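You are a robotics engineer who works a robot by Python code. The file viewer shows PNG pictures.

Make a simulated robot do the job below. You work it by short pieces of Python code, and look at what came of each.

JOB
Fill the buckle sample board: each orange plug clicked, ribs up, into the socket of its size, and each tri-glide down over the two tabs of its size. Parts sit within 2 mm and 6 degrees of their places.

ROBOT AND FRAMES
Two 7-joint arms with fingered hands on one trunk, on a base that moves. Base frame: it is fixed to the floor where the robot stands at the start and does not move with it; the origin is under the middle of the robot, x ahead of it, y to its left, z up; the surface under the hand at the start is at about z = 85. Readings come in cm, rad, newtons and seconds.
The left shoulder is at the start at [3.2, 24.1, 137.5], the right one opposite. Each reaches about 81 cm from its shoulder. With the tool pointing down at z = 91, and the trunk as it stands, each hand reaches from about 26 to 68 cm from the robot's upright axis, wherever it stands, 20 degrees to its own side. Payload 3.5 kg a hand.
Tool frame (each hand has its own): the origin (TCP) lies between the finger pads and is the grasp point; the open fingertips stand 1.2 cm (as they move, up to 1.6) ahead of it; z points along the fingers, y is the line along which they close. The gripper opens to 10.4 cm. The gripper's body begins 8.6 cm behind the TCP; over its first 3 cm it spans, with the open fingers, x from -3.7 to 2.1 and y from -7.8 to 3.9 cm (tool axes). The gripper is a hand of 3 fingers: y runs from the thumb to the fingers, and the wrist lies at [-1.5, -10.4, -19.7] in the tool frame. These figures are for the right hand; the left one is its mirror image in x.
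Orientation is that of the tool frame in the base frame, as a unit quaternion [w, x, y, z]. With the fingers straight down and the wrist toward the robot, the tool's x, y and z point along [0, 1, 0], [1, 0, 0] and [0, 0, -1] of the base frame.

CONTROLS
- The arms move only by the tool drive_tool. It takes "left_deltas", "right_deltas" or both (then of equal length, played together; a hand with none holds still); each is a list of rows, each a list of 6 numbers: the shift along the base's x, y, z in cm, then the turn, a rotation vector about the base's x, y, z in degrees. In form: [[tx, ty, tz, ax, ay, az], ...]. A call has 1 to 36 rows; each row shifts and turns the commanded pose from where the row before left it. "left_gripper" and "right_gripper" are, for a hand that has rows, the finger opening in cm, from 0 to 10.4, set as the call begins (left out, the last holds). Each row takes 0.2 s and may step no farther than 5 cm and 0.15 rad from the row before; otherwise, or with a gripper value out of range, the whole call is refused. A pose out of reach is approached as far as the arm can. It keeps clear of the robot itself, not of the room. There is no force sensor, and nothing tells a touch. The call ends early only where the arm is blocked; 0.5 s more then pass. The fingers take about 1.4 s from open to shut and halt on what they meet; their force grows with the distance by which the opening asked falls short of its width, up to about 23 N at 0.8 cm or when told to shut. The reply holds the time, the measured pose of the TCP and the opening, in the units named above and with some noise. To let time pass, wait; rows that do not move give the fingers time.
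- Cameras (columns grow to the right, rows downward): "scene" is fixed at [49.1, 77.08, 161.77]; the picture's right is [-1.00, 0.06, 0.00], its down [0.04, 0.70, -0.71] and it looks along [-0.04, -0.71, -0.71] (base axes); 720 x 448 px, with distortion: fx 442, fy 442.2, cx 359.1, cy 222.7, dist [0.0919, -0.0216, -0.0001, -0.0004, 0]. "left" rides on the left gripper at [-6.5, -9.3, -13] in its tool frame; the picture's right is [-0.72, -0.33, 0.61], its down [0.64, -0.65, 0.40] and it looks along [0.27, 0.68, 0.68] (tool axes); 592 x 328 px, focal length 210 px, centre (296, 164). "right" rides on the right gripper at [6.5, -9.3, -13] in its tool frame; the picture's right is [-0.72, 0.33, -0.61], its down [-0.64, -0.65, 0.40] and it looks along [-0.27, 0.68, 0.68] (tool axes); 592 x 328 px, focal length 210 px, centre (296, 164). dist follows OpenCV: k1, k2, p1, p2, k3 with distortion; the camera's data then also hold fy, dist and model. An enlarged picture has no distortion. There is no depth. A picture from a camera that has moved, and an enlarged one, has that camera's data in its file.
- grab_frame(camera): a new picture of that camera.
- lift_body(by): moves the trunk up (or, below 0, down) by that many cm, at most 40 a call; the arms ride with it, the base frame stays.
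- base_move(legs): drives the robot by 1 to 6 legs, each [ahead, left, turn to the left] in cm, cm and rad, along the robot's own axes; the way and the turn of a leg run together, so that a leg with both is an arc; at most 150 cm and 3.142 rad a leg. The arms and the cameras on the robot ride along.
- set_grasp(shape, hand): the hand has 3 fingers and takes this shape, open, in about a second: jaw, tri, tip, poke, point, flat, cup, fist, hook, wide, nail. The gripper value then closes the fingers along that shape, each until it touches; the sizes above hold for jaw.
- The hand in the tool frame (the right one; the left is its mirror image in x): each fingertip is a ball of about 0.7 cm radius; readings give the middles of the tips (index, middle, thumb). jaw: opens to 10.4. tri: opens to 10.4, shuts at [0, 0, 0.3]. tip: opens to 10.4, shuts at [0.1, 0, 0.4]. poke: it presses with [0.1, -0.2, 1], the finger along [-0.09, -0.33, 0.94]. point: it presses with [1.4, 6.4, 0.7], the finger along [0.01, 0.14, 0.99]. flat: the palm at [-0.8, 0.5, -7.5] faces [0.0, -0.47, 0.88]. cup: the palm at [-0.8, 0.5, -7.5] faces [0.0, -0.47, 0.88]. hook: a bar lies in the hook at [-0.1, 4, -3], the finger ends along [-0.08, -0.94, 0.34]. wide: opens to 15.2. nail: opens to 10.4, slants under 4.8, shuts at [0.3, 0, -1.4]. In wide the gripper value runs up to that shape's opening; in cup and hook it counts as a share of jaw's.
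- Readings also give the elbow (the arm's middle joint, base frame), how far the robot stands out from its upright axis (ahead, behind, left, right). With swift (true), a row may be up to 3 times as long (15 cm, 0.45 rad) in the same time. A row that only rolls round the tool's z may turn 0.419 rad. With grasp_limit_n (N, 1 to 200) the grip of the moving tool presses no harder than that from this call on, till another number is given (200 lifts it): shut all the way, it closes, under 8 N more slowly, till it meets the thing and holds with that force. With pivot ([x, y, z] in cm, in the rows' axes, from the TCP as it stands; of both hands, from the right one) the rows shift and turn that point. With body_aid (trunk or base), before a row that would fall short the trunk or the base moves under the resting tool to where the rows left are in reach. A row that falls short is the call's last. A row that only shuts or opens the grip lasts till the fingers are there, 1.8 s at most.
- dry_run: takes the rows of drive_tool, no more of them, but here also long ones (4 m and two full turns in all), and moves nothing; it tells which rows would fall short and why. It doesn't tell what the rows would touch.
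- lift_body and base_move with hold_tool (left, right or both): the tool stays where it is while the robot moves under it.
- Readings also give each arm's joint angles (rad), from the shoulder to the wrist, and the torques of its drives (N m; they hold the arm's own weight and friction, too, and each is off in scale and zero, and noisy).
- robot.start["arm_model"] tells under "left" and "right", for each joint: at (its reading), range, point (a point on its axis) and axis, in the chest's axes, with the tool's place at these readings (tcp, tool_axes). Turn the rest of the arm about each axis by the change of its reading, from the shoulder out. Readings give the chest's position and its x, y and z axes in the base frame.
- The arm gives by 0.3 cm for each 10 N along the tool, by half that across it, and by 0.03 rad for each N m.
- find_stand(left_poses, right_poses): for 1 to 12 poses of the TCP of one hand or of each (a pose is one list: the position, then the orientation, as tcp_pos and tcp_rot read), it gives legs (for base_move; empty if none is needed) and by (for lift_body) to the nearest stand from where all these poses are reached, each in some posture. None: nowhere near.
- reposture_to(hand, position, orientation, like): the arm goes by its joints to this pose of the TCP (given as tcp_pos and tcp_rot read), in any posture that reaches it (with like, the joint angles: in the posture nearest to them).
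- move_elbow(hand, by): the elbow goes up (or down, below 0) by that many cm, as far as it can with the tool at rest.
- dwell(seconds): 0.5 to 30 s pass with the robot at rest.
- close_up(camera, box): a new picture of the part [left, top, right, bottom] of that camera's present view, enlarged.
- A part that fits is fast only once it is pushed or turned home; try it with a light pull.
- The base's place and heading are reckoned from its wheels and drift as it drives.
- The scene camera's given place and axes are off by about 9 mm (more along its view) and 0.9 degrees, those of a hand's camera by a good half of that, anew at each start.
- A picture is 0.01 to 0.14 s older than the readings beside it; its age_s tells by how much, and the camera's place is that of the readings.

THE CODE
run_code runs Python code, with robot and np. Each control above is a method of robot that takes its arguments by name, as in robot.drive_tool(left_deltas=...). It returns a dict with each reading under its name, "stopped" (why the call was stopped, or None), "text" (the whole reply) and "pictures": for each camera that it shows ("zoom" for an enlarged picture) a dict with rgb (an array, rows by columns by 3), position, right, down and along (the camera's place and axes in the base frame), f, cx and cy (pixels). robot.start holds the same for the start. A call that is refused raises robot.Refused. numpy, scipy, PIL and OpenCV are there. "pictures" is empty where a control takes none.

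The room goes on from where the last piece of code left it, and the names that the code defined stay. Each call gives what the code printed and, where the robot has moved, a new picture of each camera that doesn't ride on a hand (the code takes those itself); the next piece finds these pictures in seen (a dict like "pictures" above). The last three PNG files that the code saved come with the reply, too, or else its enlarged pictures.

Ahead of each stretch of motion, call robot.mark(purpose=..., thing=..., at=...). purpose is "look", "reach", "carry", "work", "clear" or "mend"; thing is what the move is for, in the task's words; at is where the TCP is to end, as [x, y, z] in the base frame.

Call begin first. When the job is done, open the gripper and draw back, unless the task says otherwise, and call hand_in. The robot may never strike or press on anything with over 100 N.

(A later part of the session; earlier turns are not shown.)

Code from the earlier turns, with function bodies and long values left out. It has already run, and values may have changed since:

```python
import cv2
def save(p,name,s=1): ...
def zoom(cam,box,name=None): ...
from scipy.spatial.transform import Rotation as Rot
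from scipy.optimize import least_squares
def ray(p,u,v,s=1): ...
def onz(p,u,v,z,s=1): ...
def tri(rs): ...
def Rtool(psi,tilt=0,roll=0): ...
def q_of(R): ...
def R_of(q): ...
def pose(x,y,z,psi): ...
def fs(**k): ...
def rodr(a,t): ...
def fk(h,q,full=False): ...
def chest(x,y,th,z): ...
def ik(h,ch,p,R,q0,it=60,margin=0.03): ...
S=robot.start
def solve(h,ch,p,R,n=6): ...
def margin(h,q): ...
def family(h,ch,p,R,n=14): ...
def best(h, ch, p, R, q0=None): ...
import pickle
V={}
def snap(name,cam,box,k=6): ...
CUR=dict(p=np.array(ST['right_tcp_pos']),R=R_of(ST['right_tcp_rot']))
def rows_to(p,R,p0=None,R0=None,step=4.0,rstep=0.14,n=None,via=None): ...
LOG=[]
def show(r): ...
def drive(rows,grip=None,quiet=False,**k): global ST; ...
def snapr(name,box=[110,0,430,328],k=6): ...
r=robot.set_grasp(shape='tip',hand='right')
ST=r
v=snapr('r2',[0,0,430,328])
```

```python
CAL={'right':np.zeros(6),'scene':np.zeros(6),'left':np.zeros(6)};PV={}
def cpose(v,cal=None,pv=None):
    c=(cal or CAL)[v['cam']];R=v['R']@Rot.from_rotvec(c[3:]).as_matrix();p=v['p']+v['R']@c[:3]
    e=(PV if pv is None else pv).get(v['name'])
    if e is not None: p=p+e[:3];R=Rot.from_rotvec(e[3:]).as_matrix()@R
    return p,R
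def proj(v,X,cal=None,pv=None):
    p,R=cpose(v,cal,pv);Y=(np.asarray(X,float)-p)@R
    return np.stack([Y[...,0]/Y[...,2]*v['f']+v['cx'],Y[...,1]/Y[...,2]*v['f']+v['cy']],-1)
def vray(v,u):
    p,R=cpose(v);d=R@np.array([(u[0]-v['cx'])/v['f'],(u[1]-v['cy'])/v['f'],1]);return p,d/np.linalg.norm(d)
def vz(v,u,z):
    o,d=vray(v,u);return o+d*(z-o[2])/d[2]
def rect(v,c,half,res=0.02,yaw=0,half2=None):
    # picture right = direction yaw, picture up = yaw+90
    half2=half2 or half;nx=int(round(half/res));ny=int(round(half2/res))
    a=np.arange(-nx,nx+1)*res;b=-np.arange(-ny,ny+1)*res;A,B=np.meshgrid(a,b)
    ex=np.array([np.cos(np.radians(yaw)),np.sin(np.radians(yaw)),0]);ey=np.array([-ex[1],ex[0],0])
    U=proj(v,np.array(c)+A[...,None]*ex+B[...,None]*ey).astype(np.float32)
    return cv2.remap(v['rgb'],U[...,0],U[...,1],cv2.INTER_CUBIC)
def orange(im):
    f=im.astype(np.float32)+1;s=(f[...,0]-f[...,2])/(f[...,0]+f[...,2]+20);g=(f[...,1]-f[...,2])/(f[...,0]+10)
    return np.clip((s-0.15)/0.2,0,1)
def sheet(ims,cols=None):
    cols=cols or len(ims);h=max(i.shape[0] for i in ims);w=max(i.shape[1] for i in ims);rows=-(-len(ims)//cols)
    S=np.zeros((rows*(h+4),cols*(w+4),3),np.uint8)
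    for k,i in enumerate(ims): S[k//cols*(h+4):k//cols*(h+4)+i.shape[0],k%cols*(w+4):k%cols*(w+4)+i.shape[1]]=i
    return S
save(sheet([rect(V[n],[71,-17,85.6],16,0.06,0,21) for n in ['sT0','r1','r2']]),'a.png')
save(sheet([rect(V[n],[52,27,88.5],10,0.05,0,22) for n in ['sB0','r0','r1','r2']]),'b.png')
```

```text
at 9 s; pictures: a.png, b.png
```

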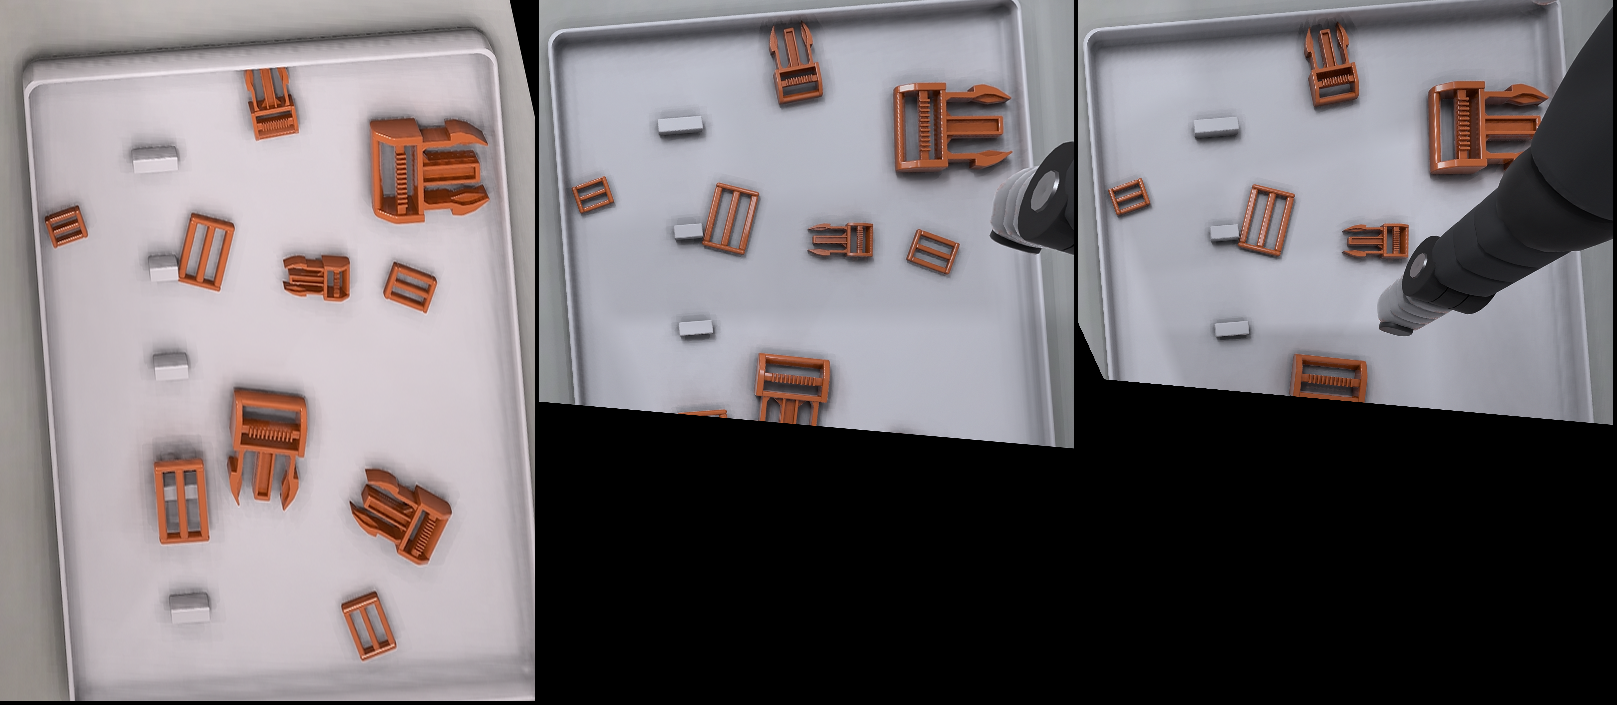

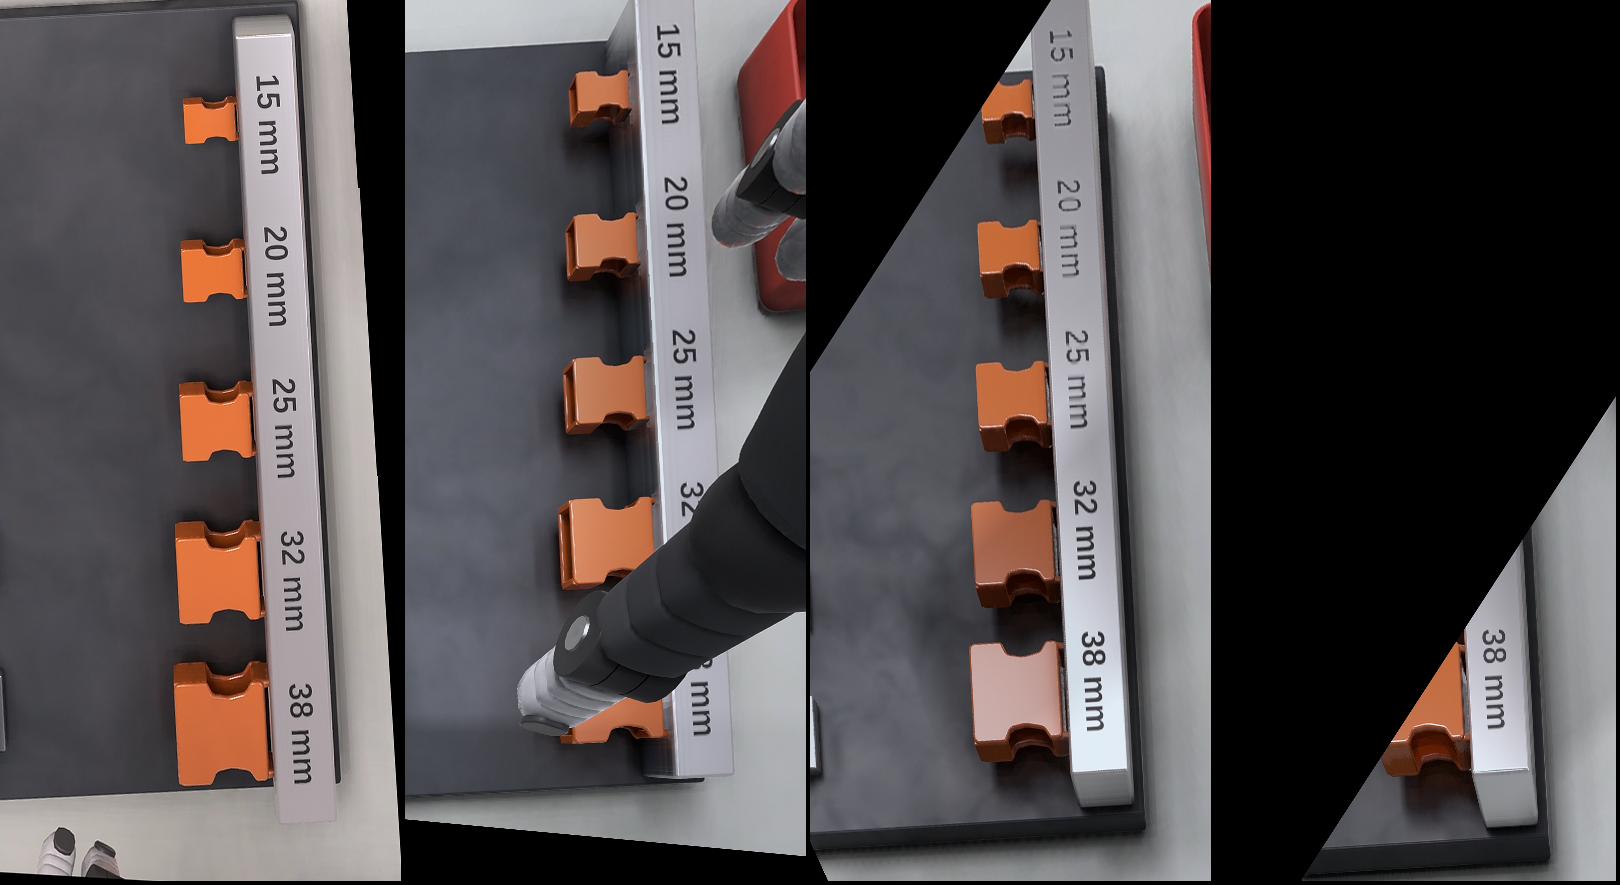

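```python
LM={};OBS={}
def centroid(v,X,half,res=0.015,ret=False):
    im=rect(v,X,half,res);m=orange(im)
    n,lab,stt,cen=cv2.connectedComponentsWithStats((m>0.5).astype(np.uint8));c0=im.shape[0]//2
    ks=[k for k in range(1,n) if stt[k,4]>0.5/res**2]
    k=min(ks,key=lambda k:np.linalg.norm(cen[k]-c0))
    pts=np.argwhere(lab==k)[:,::-1].astype(np.float32);hull=cv2.convexHull(pts);M=cv2.moments(hull)
    c=np.array([M['m10'],M['m01']])/M['m00'];Xn=np.array(X)+[(c[0]-c0)*res,-(c[1]-c0)*res,0]
    if ret: return Xn,cv2.minAreaRect(hull),im
    return Xn
def hp(im):
    g=cv2.cvtColor(im,cv2.COLOR_RGB2GRAY).astype(np.float32);g=np.log(g+10);return cv2.GaussianBlur(g,(0,0),1.5)-cv2.GaussianBlur(g,(0,0),12)
def match(vref,Xref,v,X,half,search,res=0.02):
    T=hp(rect(vref,Xref,half,res));I=hp(rect(v,X,half+search,res));C=cv2.matchTemplate(I,T,cv2.TM_CCOEFF_NORMED)
    _,mx,_,(i,j)=cv2.minMaxLoc(C);c0=C.shape[0]//2
    if min(i,j)<1 or max(i,j)>C.shape[0]-2: return None,0
    di=0.5*(C[j,i-1]-C[j,i+1])/(C[j,i-1]-2*mx+C[j,i+1]);dj=0.5*(C[j-1,i]-C[j+1,i])/(C[j-1,i]-2*mx+C[j+1,i])
    return np.array(X)+[(i+di-c0)*res,-(j+dj-c0)*res,0],mx
SIG={'right':(0.3,0.005),'left':(0.3,0.005),'scene':(0.9,0.012)};TOOL=[]
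RC=np.array([[-0.72,0.33,-0.61],[-0.64,-0.65,0.40],[-0.27,0.68,0.68]]).T
def BA(pvs=(0.025,0.0006),verbose=True,extra=None):
    lms=[l for l in LM if sum(1 for k in OBS if k[1]==l)>=2];cams=sorted({V[k[0]]['cam'] for k in OBS});vs=sorted({k[0] for k in OBS if V[k[0]]['cam']!='scene'})
    byv={}
    for k,u in OBS.items():
        if k[1] in lms: byv.setdefault(k[0],[]).append((lms.index(k[1]),u))
    byv={n:(np.array([a for a,_ in b]),np.array([u for _,u in b])) for n,b in byv.items()}
    def un(x):
        cal=dict(CAL);i=0
        for c in cams: cal[c]=x[i:i+6];i+=6
        pv={}
        for n in vs: pv[n]=x[i:i+6];i+=6
        return cal,pv,x[i:].reshape(-1,3)
    def f(x):
        cal,pv,X=un(x);r=[]
        for n,(ix,U) in byv.items():
            e=(proj(V[n],X[ix],cal,pv)-U[:,:2])/U[:,2:3];r.append((e/np.sqrt(np.sqrt(1+(e**2).sum(1,keepdims=True)/4))).ravel())
        for c in cams: r+= [cal[c][:3]/SIG[c][0],cal[c][3:]/SIG[c][1]]
        for n in vs: r+=[pv[n][:3]/pvs[0],pv[n][3:]/pvs[1]]
        if extra: r.append(np.ravel(extra(cal,pv,dict(zip(lms,X)))))
        return np.concatenate(r)
    x0=np.concatenate([CAL[c] for c in cams]+[PV.get(n,np.zeros(6)) for n in vs]+[LM[l] for l in lms])
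    s=least_squares(f,x0,x_scale='jac');cal,pv,X=un(s.x);CAL.update(cal);PV.update(pv)
    for l,x in zip(lms,X): LM[l]=x
    sd=np.sqrt(np.diag(np.linalg.inv(s.jac.T@s.jac)));sc_,_,sX=un(sd)
    if verbose:
        print('cost',round(s.cost,1),'n',len(s.fun)-len(x0))
        for c in cams: print(c,cal[c][:3],np.degrees(cal[c][3:]),'+-',sc_[c][:3],np.degrees(sc_[c][3:]))
        for n,(ix,U) in byv.items(): print(' ',n,len(ix),'rms px %.1f'%np.sqrt(((proj(V[n],X[ix])-U[:,:2])**2).mean()),*([pv[n][:3],np.degrees(pv[n][3:])] if n in pv else []))
    return dict(zip(lms,sX))
g0={'gC':[79.5,-13.3,85.6],'gD':[67.3,-11.2,85.6],'gE':[58.9,-9.6,85.6]}
for g,X in g0.items():
    for n in ['sT0','r1','r2']:
        if (n,g)==('r2','gC'): continue
        Xn=centroid(V[n],np.array(X)+(0 if n=='sT0' else np.array([-0.7,1.9,0])),3.2);OBS[n,g]=np.r_[proj(V[n],Xn),1.0]
    LM[g]=Xn
TX={}
for k,(px,py) in {'15':(267,125),'20':(275,276),'25':(284,428),'32':(292,581),'38':(301,733)}.items():
    for s_,dy in [('a',1.6),('b',-1.3)]:
        X=np.array([52+(px-200)*0.05-dy*0.055,27-(py-440)*0.05+dy,88.5]);l='x'+k+s_;OBS['sB0',l]=np.r_[proj(V['sB0'],X),0.7];TX[l]=('sB0',1.0);LM[l]=X+[-0.5,2.4,0]
        for n in ['r0','r1','r2']:
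            if n=='r2' and k!='38' or n=='r0' and k in('32','38'): continue
            Xn,q=match(V['sB0'],X,V[n],LM[l],1.0,0.8)
            if q>0.6: OBS[n,l]=np.r_[proj(V[n],Xn),1.0]
            else: print('fail',l,n,q)
sX=BA()
for l in LM: print(l,LM[l],sX.get(l))
```

```text
cost 4.7 n 33
right [ 0.06  0.07 -0.03] [-0.23 -0.38  0.45] +- [0.29 0.29 0.29] [0.16 0.15 0.07]
scene [ 0.5   0.57 -0.27] [-0.44  0.27  0.17] +- [0.53 0.61 0.46] [0.36 0.27 0.29]
  sT0 3 rms px 0.1
  r1 13 rms px 0.2 [-0.   -0.01 -0.01] [-0.01  0.   -0.  ]
  r2 4 rms px 0.2 [0.01 0.01 0.01] [ 0.02 -0.   -0.01]
  sB0 10 rms px 0.0
  r0 6 rms px 0.1 [-0.   -0.   -0.01] [-0.01  0.01  0.01]
gC [ 78.27 -11.3   85.43] [0.3  0.31 0.35]
gD [66.15 -9.22 85.36] [0.3  0.3  0.34]
gE [57.85 -7.72 85.34] [0.3  0.3  0.33]
x15a [54.5  45.9  88.92] [0.33 0.3  0.33]
x15b [54.64 43.04 88.93] [0.32 0.3  0.33]
x20a [54.85 38.47 88.93] [0.32 0.3  0.32]
x20b [54.98 35.62 88.93] [0.32 0.3  0.32]
x25a [55.24 31.01 88.93] [0.31 0.3  0.31]
x25b [55.38 28.16 88.94] [0.31 0.3  0.31]
x32a [55.59 23.51 88.94] [0.31 0.3  0.31]
x32b [55.73 20.68 88.95] [0.31 0.3  0.3 ]
x38a [55.99 16.07 88.94] [0.3 0.3 0.3]
x38b [56.13 13.24 88.94] [0.3 0.3 0.3]
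at 9 s; pictures: none, as the robot has not moved
```

```python
PAIRS=[]
def toolpose():
    p=robot.grab_frame(camera='right')['pictures']['right'];Rc=np.array([p['right'],p['down'],p['along']]).T;pc=np.array(p['position'])
    Rt=R_of(ST['right_tcp_rot']);PAIRS.append((Rt.T@(pc-np.array(ST['right_tcp_pos'])),Rt.T@Rc))
    return tool_of(pc,Rc)
def tool_of(pc,Rc):
    Rm=Rot.from_matrix([b for a,b in PAIRS]).mean().as_matrix();pm=np.mean([a for a,b in PAIRS],0)
    R=Rot.from_matrix(Rc@Rm.T).as_matrix();return pc-R@pm,R
for n in ['r1','r2']:
    v=V[n];Rt=R_of(v['st']['right_tcp_rot']);PAIRS.append((Rt.T@(v['p']-np.array(v['st']['right_tcp_pos'])),Rt.T@v['R']))
Rt=R_of(S['right_tcp_rot']);PAIRS.append((Rt.T@(s_right['position']-np.array(S['right_tcp_pos'])),Rt.T@np.array([s_right['right'],s_right['down'],s_right['along']]).T))
print([a for a,b in PAIRS])
def grid(im,c,res,step=0.5,lab=1.0):
    im=im.copy();h,w=im.shape[:2]
    for k in range(-40,41):
        for ax in (0,1):
            val=(np.round(c[ax]/step)+k)*step;px=int(round(w//2+(val-c[0])/res)) if ax==0 else int(round(h//2-(val-c[1])/res))
            big=abs(val/lab-round(val/lab))<1e-6
            if ax==0 and 0<=px<w:
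                im[::(3 if big else 8),px]=(0,90,255)
                if big: cv2.putText(im,'%g'%round(val,2),(px+2,12),0,0.45,(0,0,0),1)
            if ax==1 and 0<=px<h:
                im[px,::(3 if big else 8)]=(0,90,255)
                if big: cv2.putText(im,'%g'%round(val,2),(2,px-2),0,0.45,(0,0,0),1)
    return im
c=[79,-4,86.4];save(sheet([grid(rect(V[n],c,4,0.015),c,0.015) for n in ['sT0','r1','r2']]),'a.png')
robot.mark(purpose='reach',thing='38 mm plug',at=[77.3,-3.9,86.2])
r=drive(rows_to([77.3,-3.9,91.5],Rtool(92)),grip=6.6)
v=snapr('r3',[0,0,430,328]);save(v,'b.png',0.5);print(toolpose())
```

```text
[array([  6.4 ,  -9.23, -13.05]), array([  6.42,  -9.28, -12.81]), array([  6.62,  -9.19, -13.04])]
t 10.6 stopped None tcp [77.28, -3.75, 91.35] cmd [77.3 -3.9 91.5] rot err [-0.01  0.34  0.29]
 open 6.05 tip [[0.04, 3.57, 0.53], [-0.92, -0.27, -4.87], [0.0, -3.63, 0.3]] q [-0.131, 0.967, 0.754, 1.382, 1.45, -1.497, -1.012] elbow [54.66, -26.29, 105.65] chest [9.38, -5.4, 121.62]
 tau [3.67, 14.08, 4.24, 3.32, 0.43, 0.23, 0.08]
(array([77.42, -3.89, 91.3 ]), array([[-1.  , -0.04, -0.  ],
       [-0.04,  1.  , -0.  ],
       [ 0.  , -0.  , -1.  ]]))
at 11 s; pictures: scene, a.png, b.png
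```

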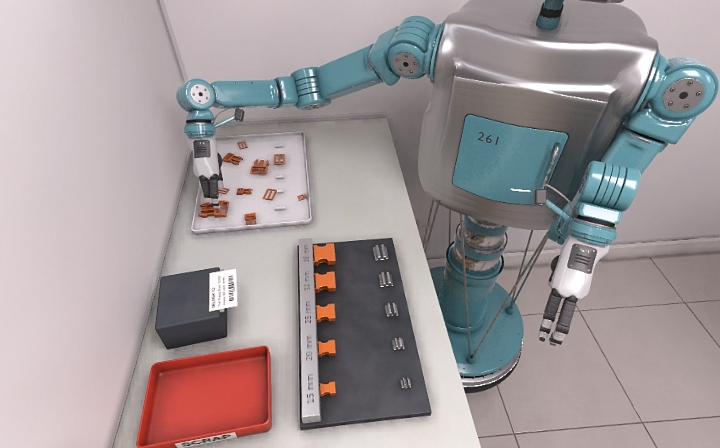

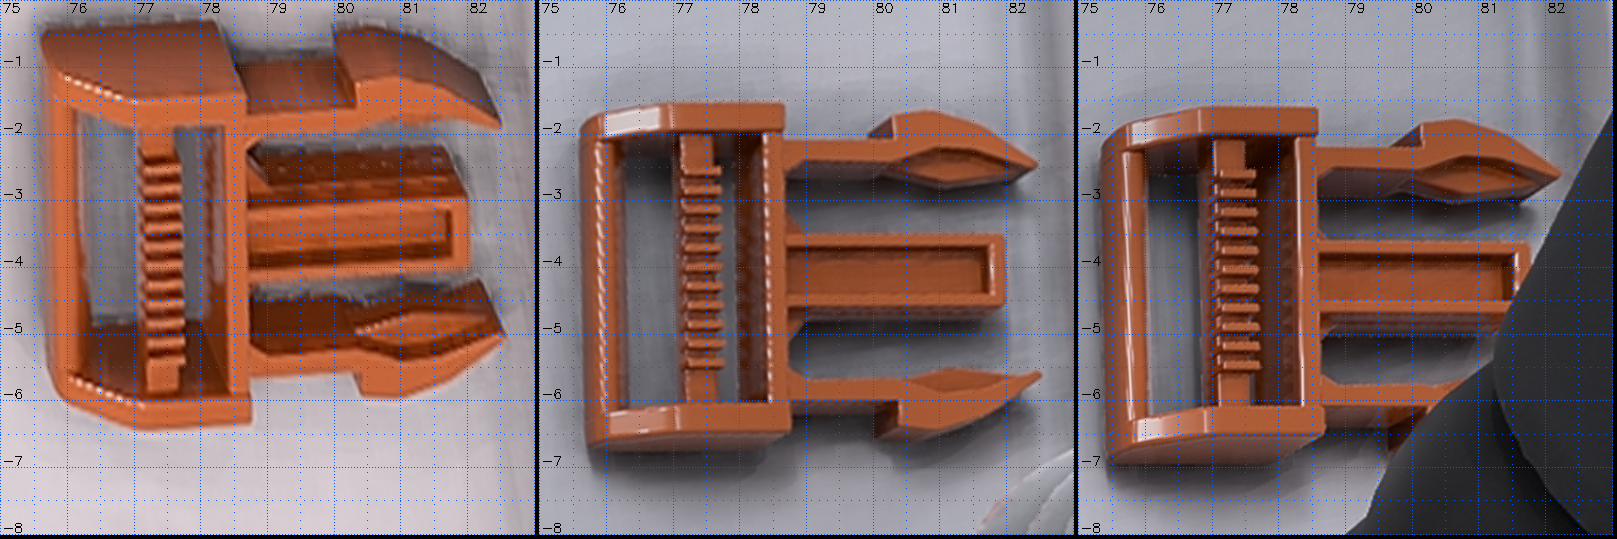

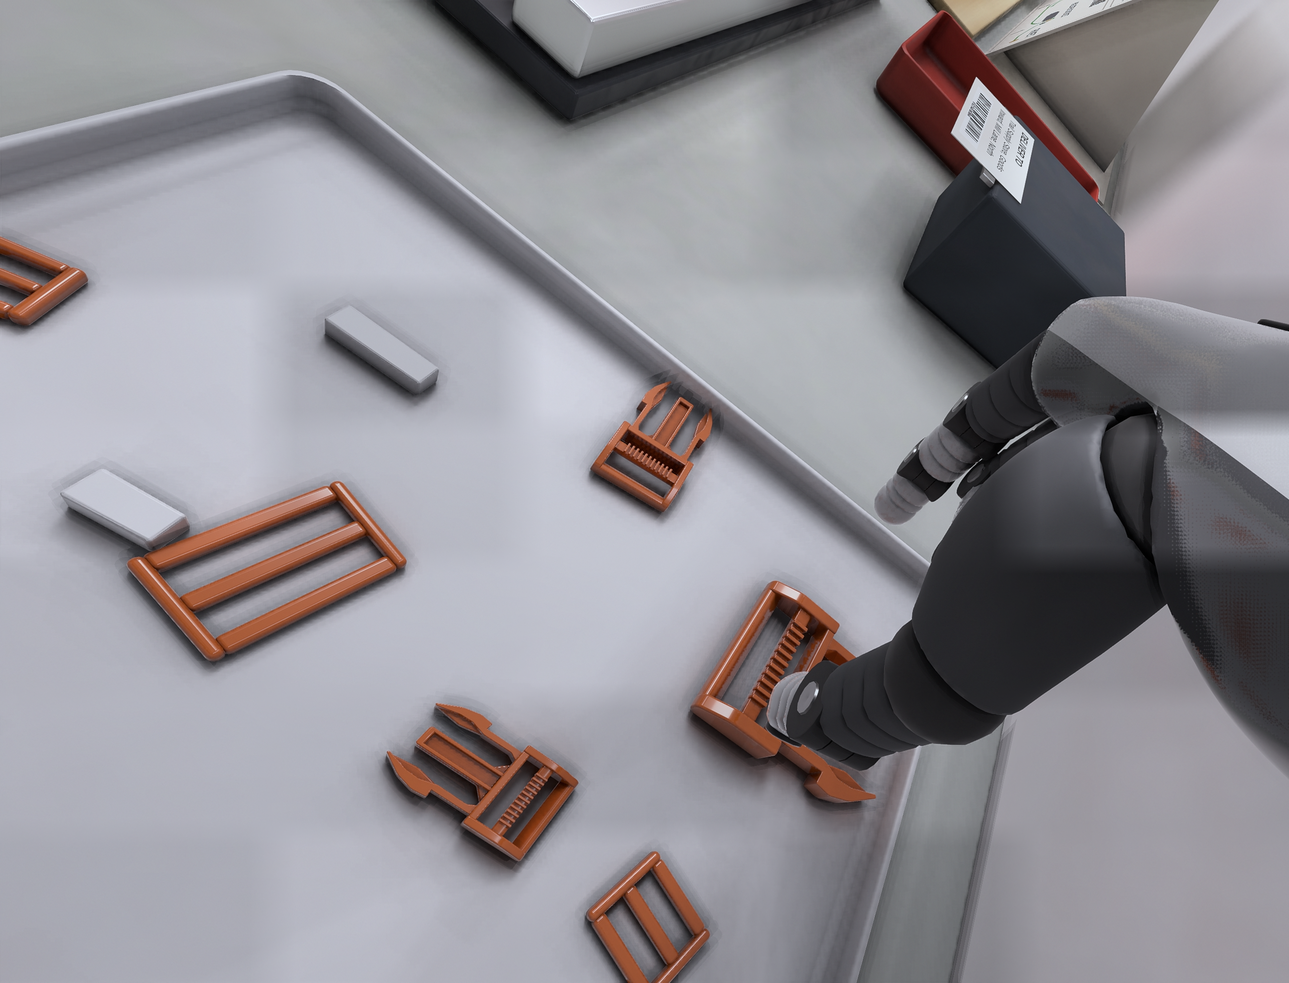

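```python
def tool_of(pc,Rc):
    Rm=Rot.from_matrix([b for a,b in PAIRS]).mean().as_matrix()
    R=Rot.from_matrix(Rc@Rm.T).as_matrix();return pc-R@np.array([6.5,-9.3,-13.0]),R
def vtool(v): return tool_of(v['p'],v['R'])
v=snap('sL0','scene',[150,255,260,325],6)
OBS['r3','gD']=np.r_[proj(V['r3'],centroid(V['r3'],LM['gD'],3.2)),1.5]
Xl,e=tri([vray(V['r1'],(1370,392)),vray(V['r2'],(1568,20)),vray(V['r3'],(1902,262))]);print(Xl,e)
save(sheet([rect(V[n],Xl+[2.5,-4,0],6,0.03) for n in ['sL0','r1','r2','r3']]),'a.png')
def tipov(n,tips=None):
    v=V[n];p,R=vtool(v);tips=tips or (v['st'] or S)['right_fingertips'];out=[]
    for t in [tips[0],tips[2]]:
        X=p+R@np.array(t);u=proj(v,X);pc,Rc=cpose(v);d=X-pc;d/=np.linalg.norm(d);a=np.cross(d,[0.3,0.5,0.8]);a/=np.linalg.norm(a);b=np.cross(d,a)
        C=proj(v,X+0.7*(np.outer(np.cos(np.arange(0,6.3,0.15)),a)+np.outer(np.sin(np.arange(0,6.3,0.15)),b)))
        x0,y0=(u-100).astype(int);im=cv2.resize(v['rgb'][y0:y0+200,x0:x0+200],None,fx=2,fy=2,interpolation=cv2.INTER_CUBIC)
        for c in C: cv2.circle(im,tuple(((c-[x0,y0]+0.25)*2).round().astype(int)),1,(255,0,0),-1)
        out.append(im)
    return out
save(sheet(sum([tipov(n) for n in ['r0','r1','r2','r3']],[]),4),'b.png')
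```

```text
[68.7  34.   88.72] [0.09443712520776085, 1.4923053595518274, 1.4040715396013228]
at 11 s; pictures: a.png, b.png
```

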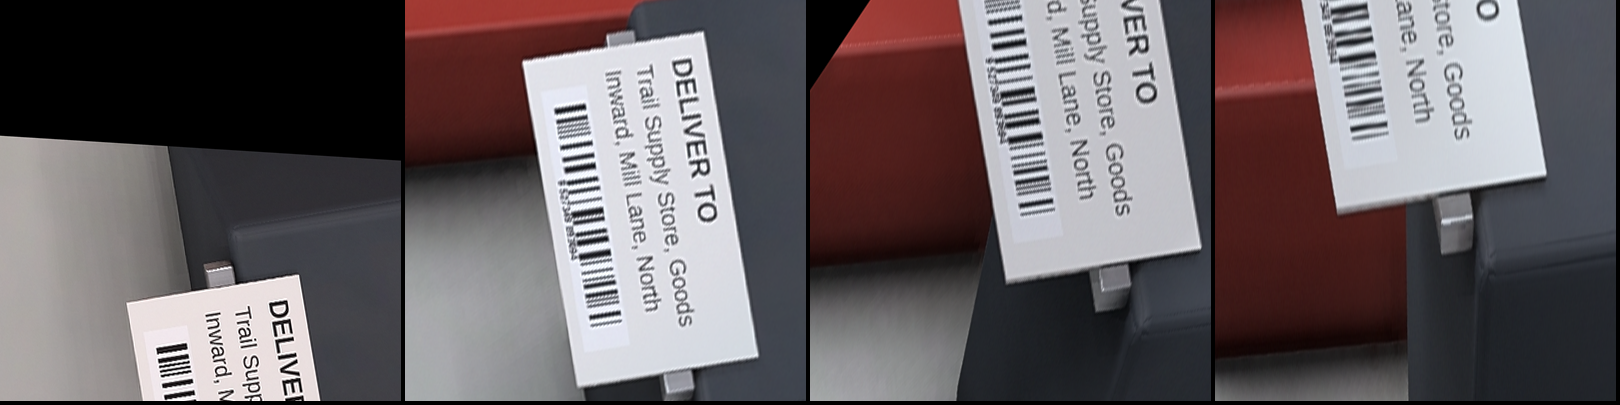

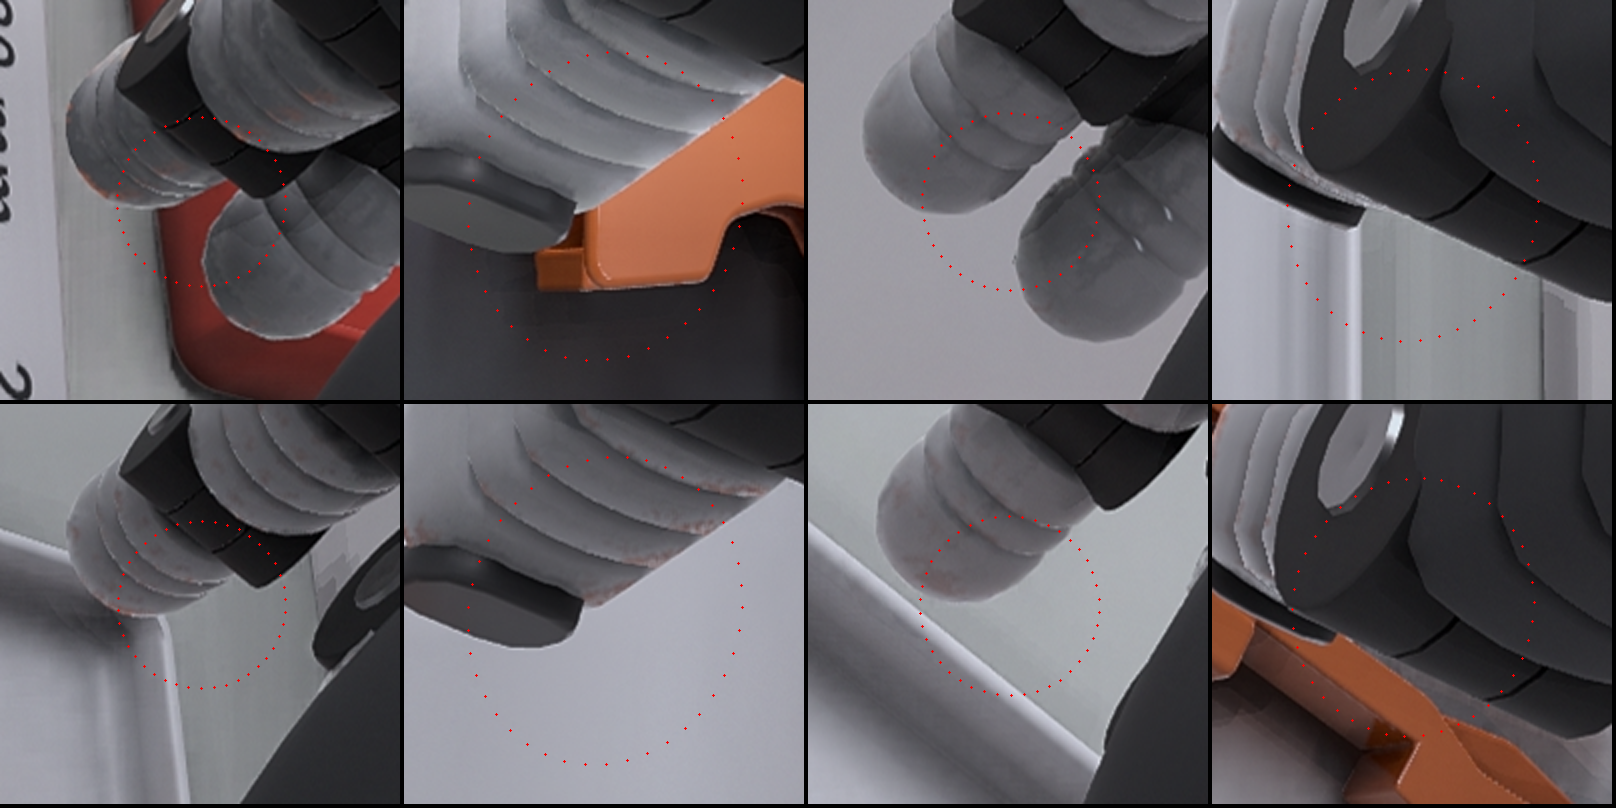

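```python
c=Xl+[2.5,-4,0]
def rp(n,px,py,c=c,res=0.03,h=200): return vray(V[n],proj(V[n],np.array(c)+[(px-h)*res,-(py-h)*res,0]))
A_,e=tri([rp('sL0',127,302),rp('r1',118,61)]);B_,e2=tri([rp('r1',172,386),rp('r2',195,283),rp('r3',121,214)]);print(A_,e,B_,e2)
zl=(A_[2]+B_[2])/2;ex=(B_-A_)/np.linalg.norm(B_-A_);ey=np.array([-ex[1],ex[0],0])
for k,(a,b) in enumerate([(2,2.9),(5,2.8),(6.5,1.6)]):
    X=A_+a*ex+b*ey;X[2]=zl;l='l%d'%k;LM[l]=X;OBS['sL0',l]=np.r_[proj(V['sL0'],X),0.7];TX[l]=('sL0',1.0)
    for n in ['r1','r2','r3']:
        Xn,q=match(V['sL0'],X,V[n],X,1.0,1.2);print(l,n,q,Xn-X if Xn is not None else None)
        if q>0.6: OBS[n,l]=np.r_[proj(V[n],Xn),1.0]
sX=BA()
for l in LM: print(l,LM[l],sX.get(l))
save(sheet(sum([tipov(n) for n in ['r0','r1','r2','r3']],[]),4),'b.png')
```

```text
[68.04 29.41 92.26] [0.016993316506062082, 0.01699331650604643] [69.5  20.74 92.04] [0.08665852285592618, 0.08147121464638715, 0.16670236423349064]
l0 r1 0.9236549735069275 [0.04 0.26 0.  ]
l0 r2 0.9231350421905518 [0.04 0.3  0.  ]
l0 r3 0.8308306932449341 [-0.09 -0.36  0.  ]
l1 r1 0.9605973958969116 [0.04 0.26 0.  ]
l1 r2 0.9519705772399902 [0.04 0.3  0.  ]
l1 r3 0.9065953493118286 [-0.1  -0.29  0.  ]
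l2 r1 0.9355620741844177 [0.03 0.27 0.  ]
l2 r2 0.9242979288101196 [0.03 0.31 0.  ]
l2 r3 0.8791366815567017 [-0.09 -0.24  0.  ]
cost 10.7 n 50
right [ 0.21  0.4  -0.1 ] [-0.44 -0.28  0.46] +- [0.2  0.16 0.21] [0.13 0.14 0.07]
scene [-0.42  0.8  -0.33] [-0.15  0.62  0.05] +- [0.36 0.38 0.25] [0.19 0.2  0.25]
  sT0 3 rms px 0.2
  r1 16 rms px 0.3 [-0.01 -0.01 -0.02] [-0.02  0.01 -0.  ]
  r2 7 rms px 0.2 [ 0.02 -0.   -0.  ] [-0.01 -0.   -0.02]
  sB0 10 rms px 0.1
  r0 6 rms px 0.3 [-0.01  0.   -0.01] [-0.01  0.02  0.02]
  r3 4 rms px 0.3 [0.   0.01 0.03] [ 0.04 -0.    0.  ]
  sL0 3 rms px 0.1
gC [ 78.54 -11.76  85.38] [0.12 0.12 0.32]
gD [66.39 -9.65 85.39] [0.11 0.1  0.3 ]
gE [58.11 -8.14 85.38] [0.11 0.1  0.3 ]
x15a [54.91 45.61 88.72] [0.12 0.11 0.31]
x15b [55.04 42.75 88.73] [0.12 0.11 0.3 ]
x20a [55.24 38.16 88.75] [0.11 0.1  0.3 ]
x20b [55.37 35.3  88.76] [0.11 0.1  0.3 ]
x25a [55.61 30.67 88.77] [0.11 0.1  0.3 ]
x25b [55.75 27.81 88.78] [0.11 0.1  0.3 ]
x32a [55.94 23.15 88.82] [0.11 0.1  0.3 ]
x32b [56.07 20.3  88.83] [0.1  0.1  0.29]
x38a [56.32 15.69 88.85] [0.1  0.1  0.29]
x38b [56.45 12.85 88.86] [0.1  0.1  0.29]
l0 [71.6  27.67 92.09] [0.1  0.11 0.3 ]
l1 [71.99 24.7  92.11] [0.1  0.11 0.3 ]
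l2 [71.05 23.02 92.12] [0.1  0.11 0.3 ]
at 11 s; pictures: b.png
```

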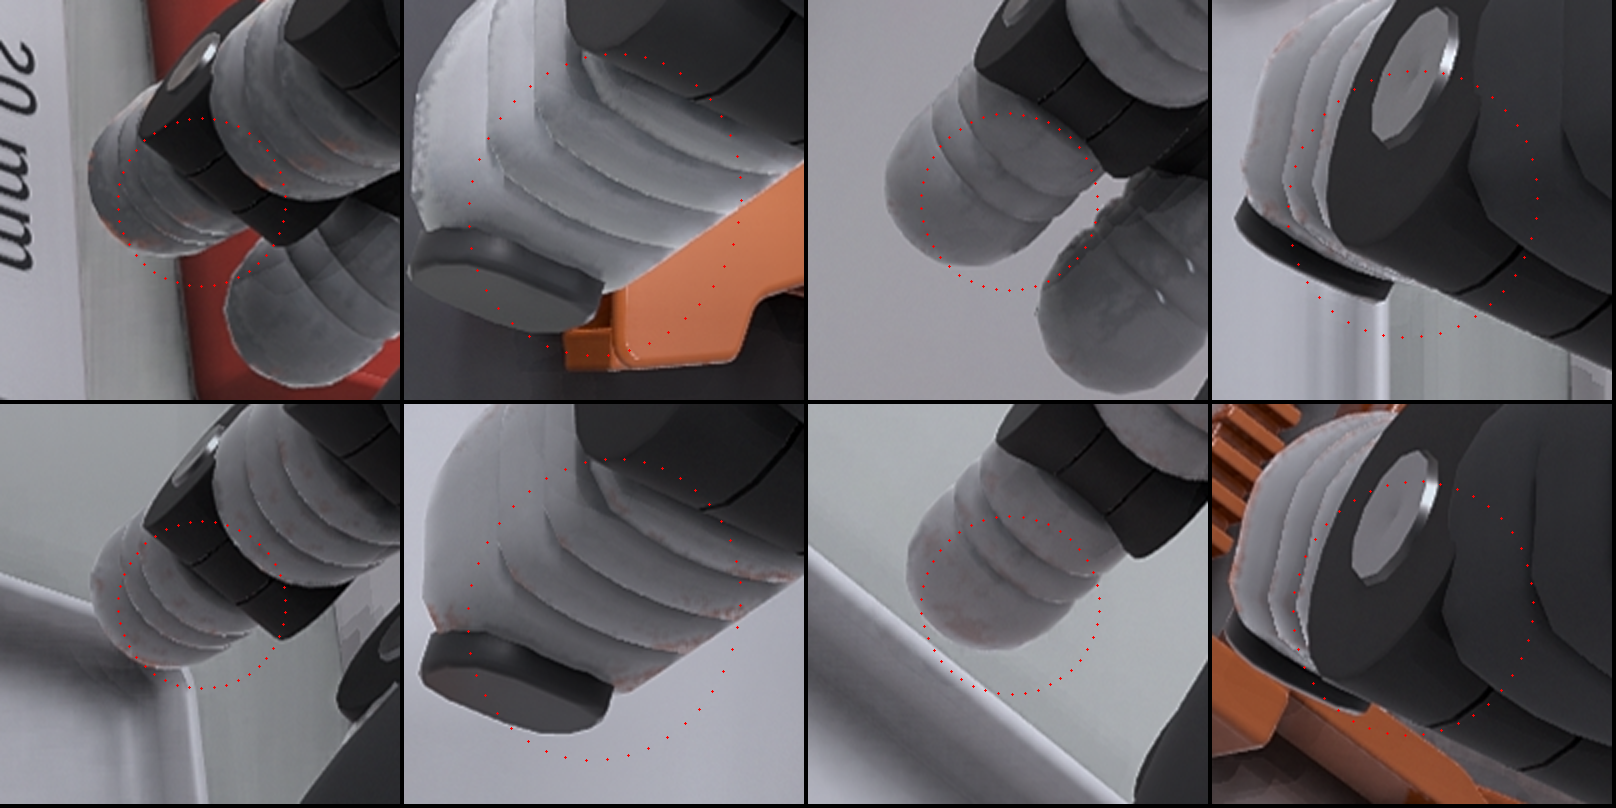

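```python
TIPO=[]
for n,off in [('r0',(-39,-18)),('r1',(-46,-13)),('r2',(-37,-11))]:
    v=V[n];p,R=vtool(v);X=p+R@np.array((v['st'] or S)['right_fingertips'][0]);TIPO.append((n,X,proj(v,X)+np.array(off)/2))
def extra(cal,pv,X):
    zs=np.array([X[l][2] for l in X if l[0]=='x']);r=list((zs-zs.mean())/0.01)
    zs=np.array([X[l][2] for l in ('gC','gD','gE')]);r+=list((zs-zs.mean())/0.04)
    for n,Xt,u in TIPO: r+=list((proj(V[n],Xt,cal,{})-u)/8)
    return np.array(r)
SIG['right']=(0.45,0.007)
sX=BA(extra=extra)
for l in ['gC','gD','gE','x15a','x38b']: print(l,LM[l],sX.get(l))
c=[79,-4.3,86.6];save(sheet([grid(rect(V[n],c,4,0.01),c,0.01) for n in ['sT0','r1','r2','r3']],2),'a.png')
```

```text
cost 12.0 n 69
right [ 0.45  0.57 -0.23] [-0.21 -0.17  0.47] +- [0.08 0.07 0.15] [0.09 0.13 0.07]
scene [-0.42  0.09 -0.41] [-0.44  0.51  0.03] +- [0.28 0.27 0.17] [0.14 0.15 0.19]
  sT0 3 rms px 0.2
  r1 16 rms px 0.3 [-0.01 -0.02 -0.02] [-0.03  0.02 -0.01]
  r2 7 rms px 0.3 [ 0.03  0.02 -0.01] [-0.   -0.01 -0.03]
  sB0 10 rms px 0.1
  r0 6 rms px 0.3 [-0.01  0.01 -0.01] [-0.    0.02  0.02]
  r3 4 rms px 0.6 [-0.   -0.01  0.03] [ 0.04 -0.    0.02]
  sL0 3 rms px 0.1
gC [ 78.78 -11.8   85.53] [0.08 0.1  0.14]
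gD [66.61 -9.71 85.53] [0.08 0.09 0.13]
gE [58.32 -8.22 85.52] [0.08 0.09 0.13]
x15a [55.04 45.52 89.1 ] [0.11 0.09 0.12]
x38b [56.62 12.77 89.1 ] [0.08 0.09 0.12]
at 11 s; pictures: a.png
```

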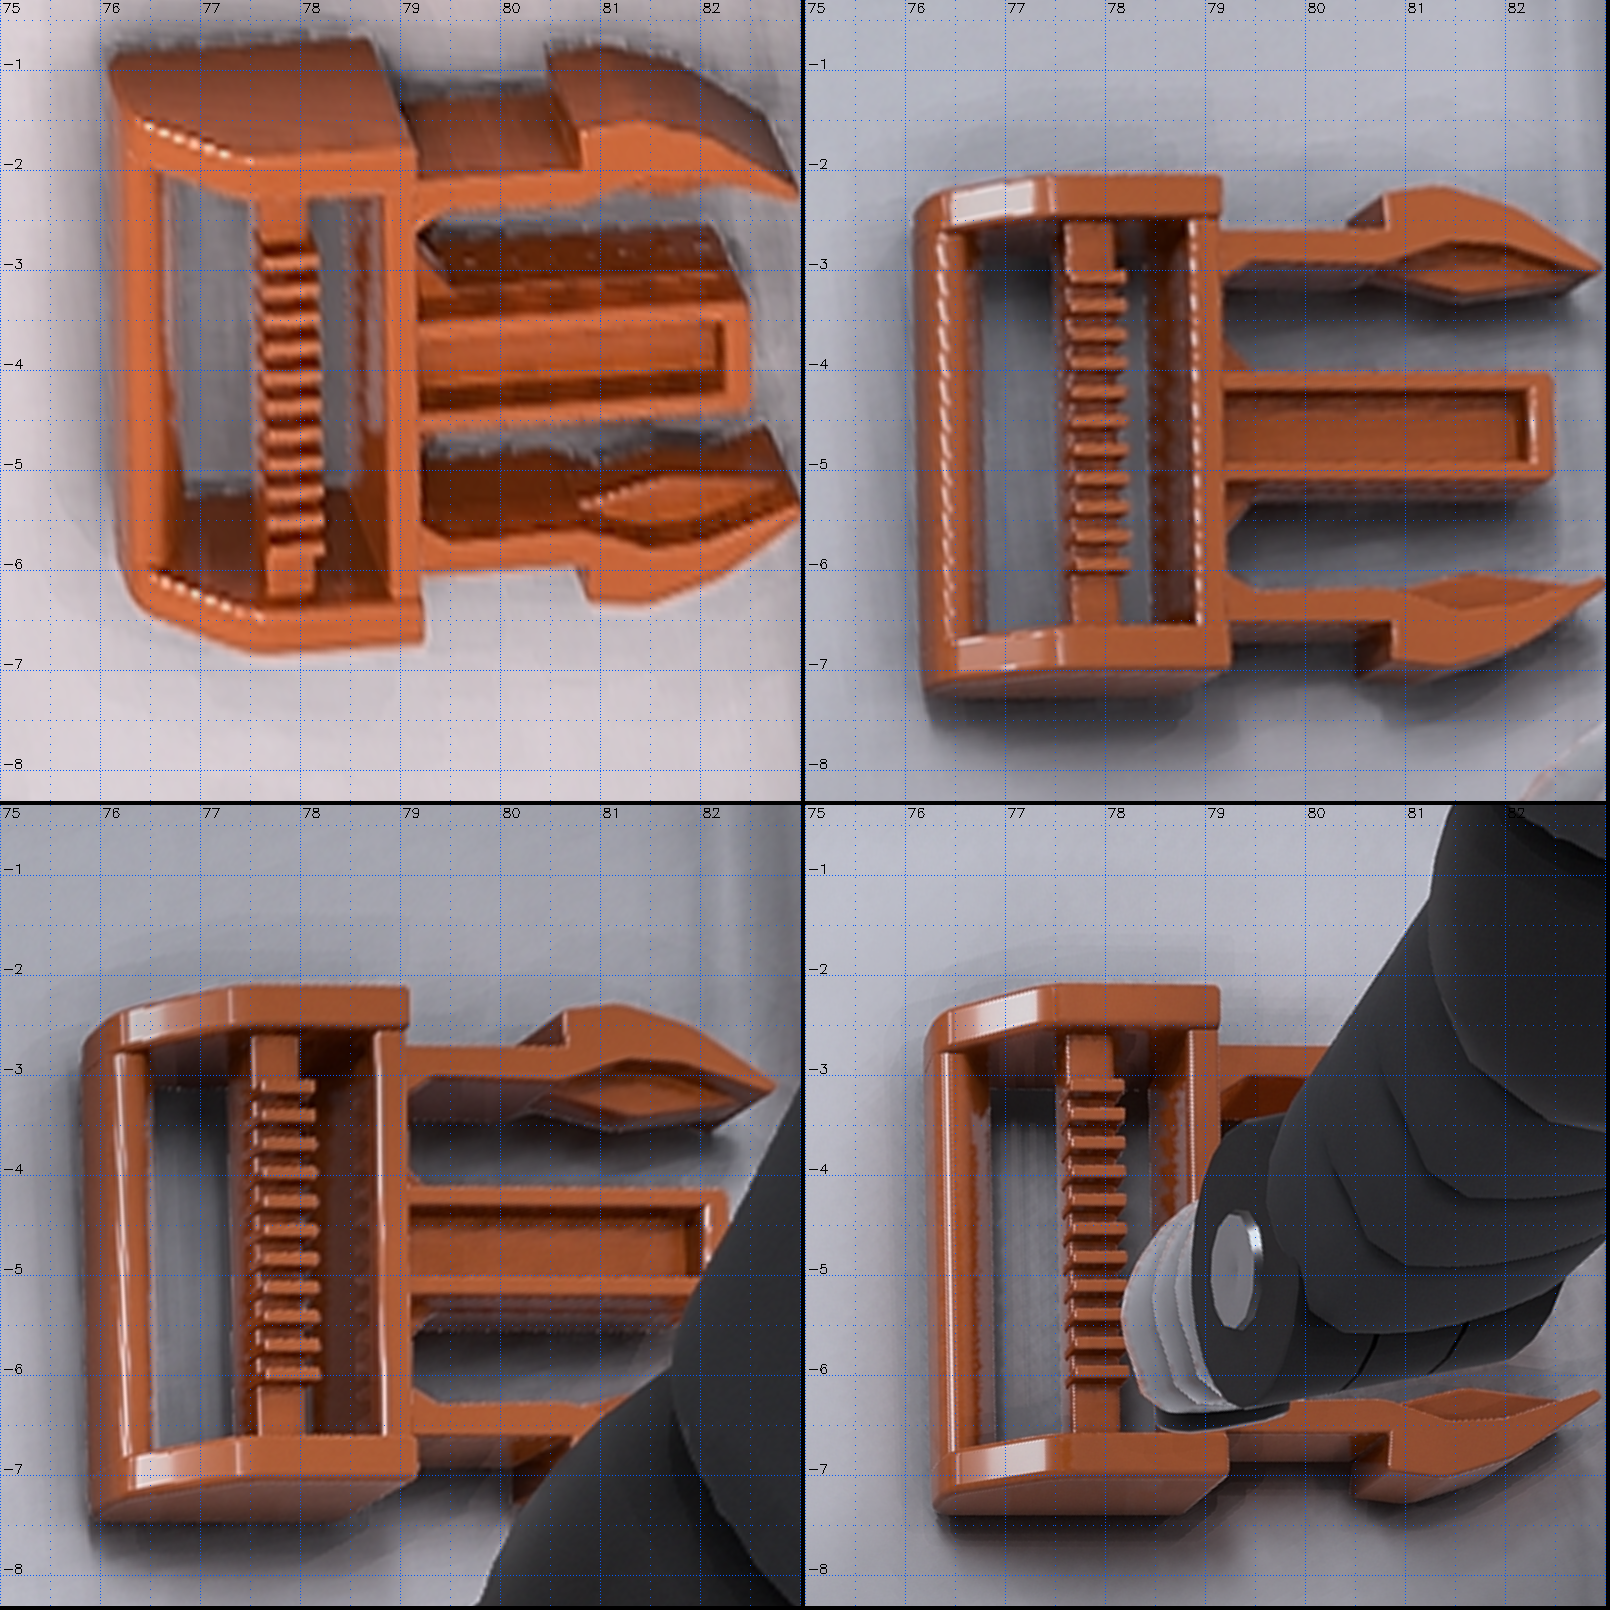

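```python
def sync():
    p,R=toolpose();CUR['p']=p.copy();CUR['R']=R.copy();return p,R
def ang(R,R0): return np.degrees(Rot.from_matrix(R@R0.T).as_rotvec())
def path(*wps,step=4.0,rstep=0.14):
    rows=[];p0,R0=CUR['p'],CUR['R']
    for w in wps:
        p,R=np.array(w[0],float),w[1];rows+=rows_to(p,R,p0,R0,step=w[2] if len(w)>2 else step,rstep=rstep);p0,R0=p,R
    return rows
print(sync())
robot.mark(purpose='reach',thing='38 mm plug',at=[78.05,-4.41,86.62])
r=drive(path(([78.05,-4.41,88.5],Rtool(91),1.5),([78.05,-4.41,86.62],Rtool(91),1.0)))
p,R=toolpose();print(p,ang(R,Rtool(91)))
v=snapr('r4',[200,120,360,290]);save(v,'a.png')
v=snap('s1','scene',[170,170,270,230]);save(v,'b.png',2)
```

```text
(array([77.46, -3.87, 91.24]), array([[-1.  , -0.04, -0.  ],
       [-0.04,  1.  , -0.  ],
       [ 0.  , -0.  , -1.  ]]))
t 12.0 stopped None tcp [77.8, -4.48, 86.82] cmd [78.05 -4.41 86.62] rot err [ 0.   -0.34 -0.2 ]
 open 6.89 tip [[0.01, 3.98, 0.49], [-0.95, -0.26, -4.73], [0.02, -4.09, 0.3]] q [-0.113, 0.913, 0.702, 1.299, 1.414, -1.415, -1.103] elbow [53.91, -26.17, 104.22] chest [9.39, -5.39, 121.61]
 tau [3.58, 14.04, 4.22, 3.59, 0.44, 0.13, 0.11]
[77.97 -4.41 86.73] [ 0.02 -0.36 -0.08]
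at 12 s; pictures: scene, a.png, b.png
```

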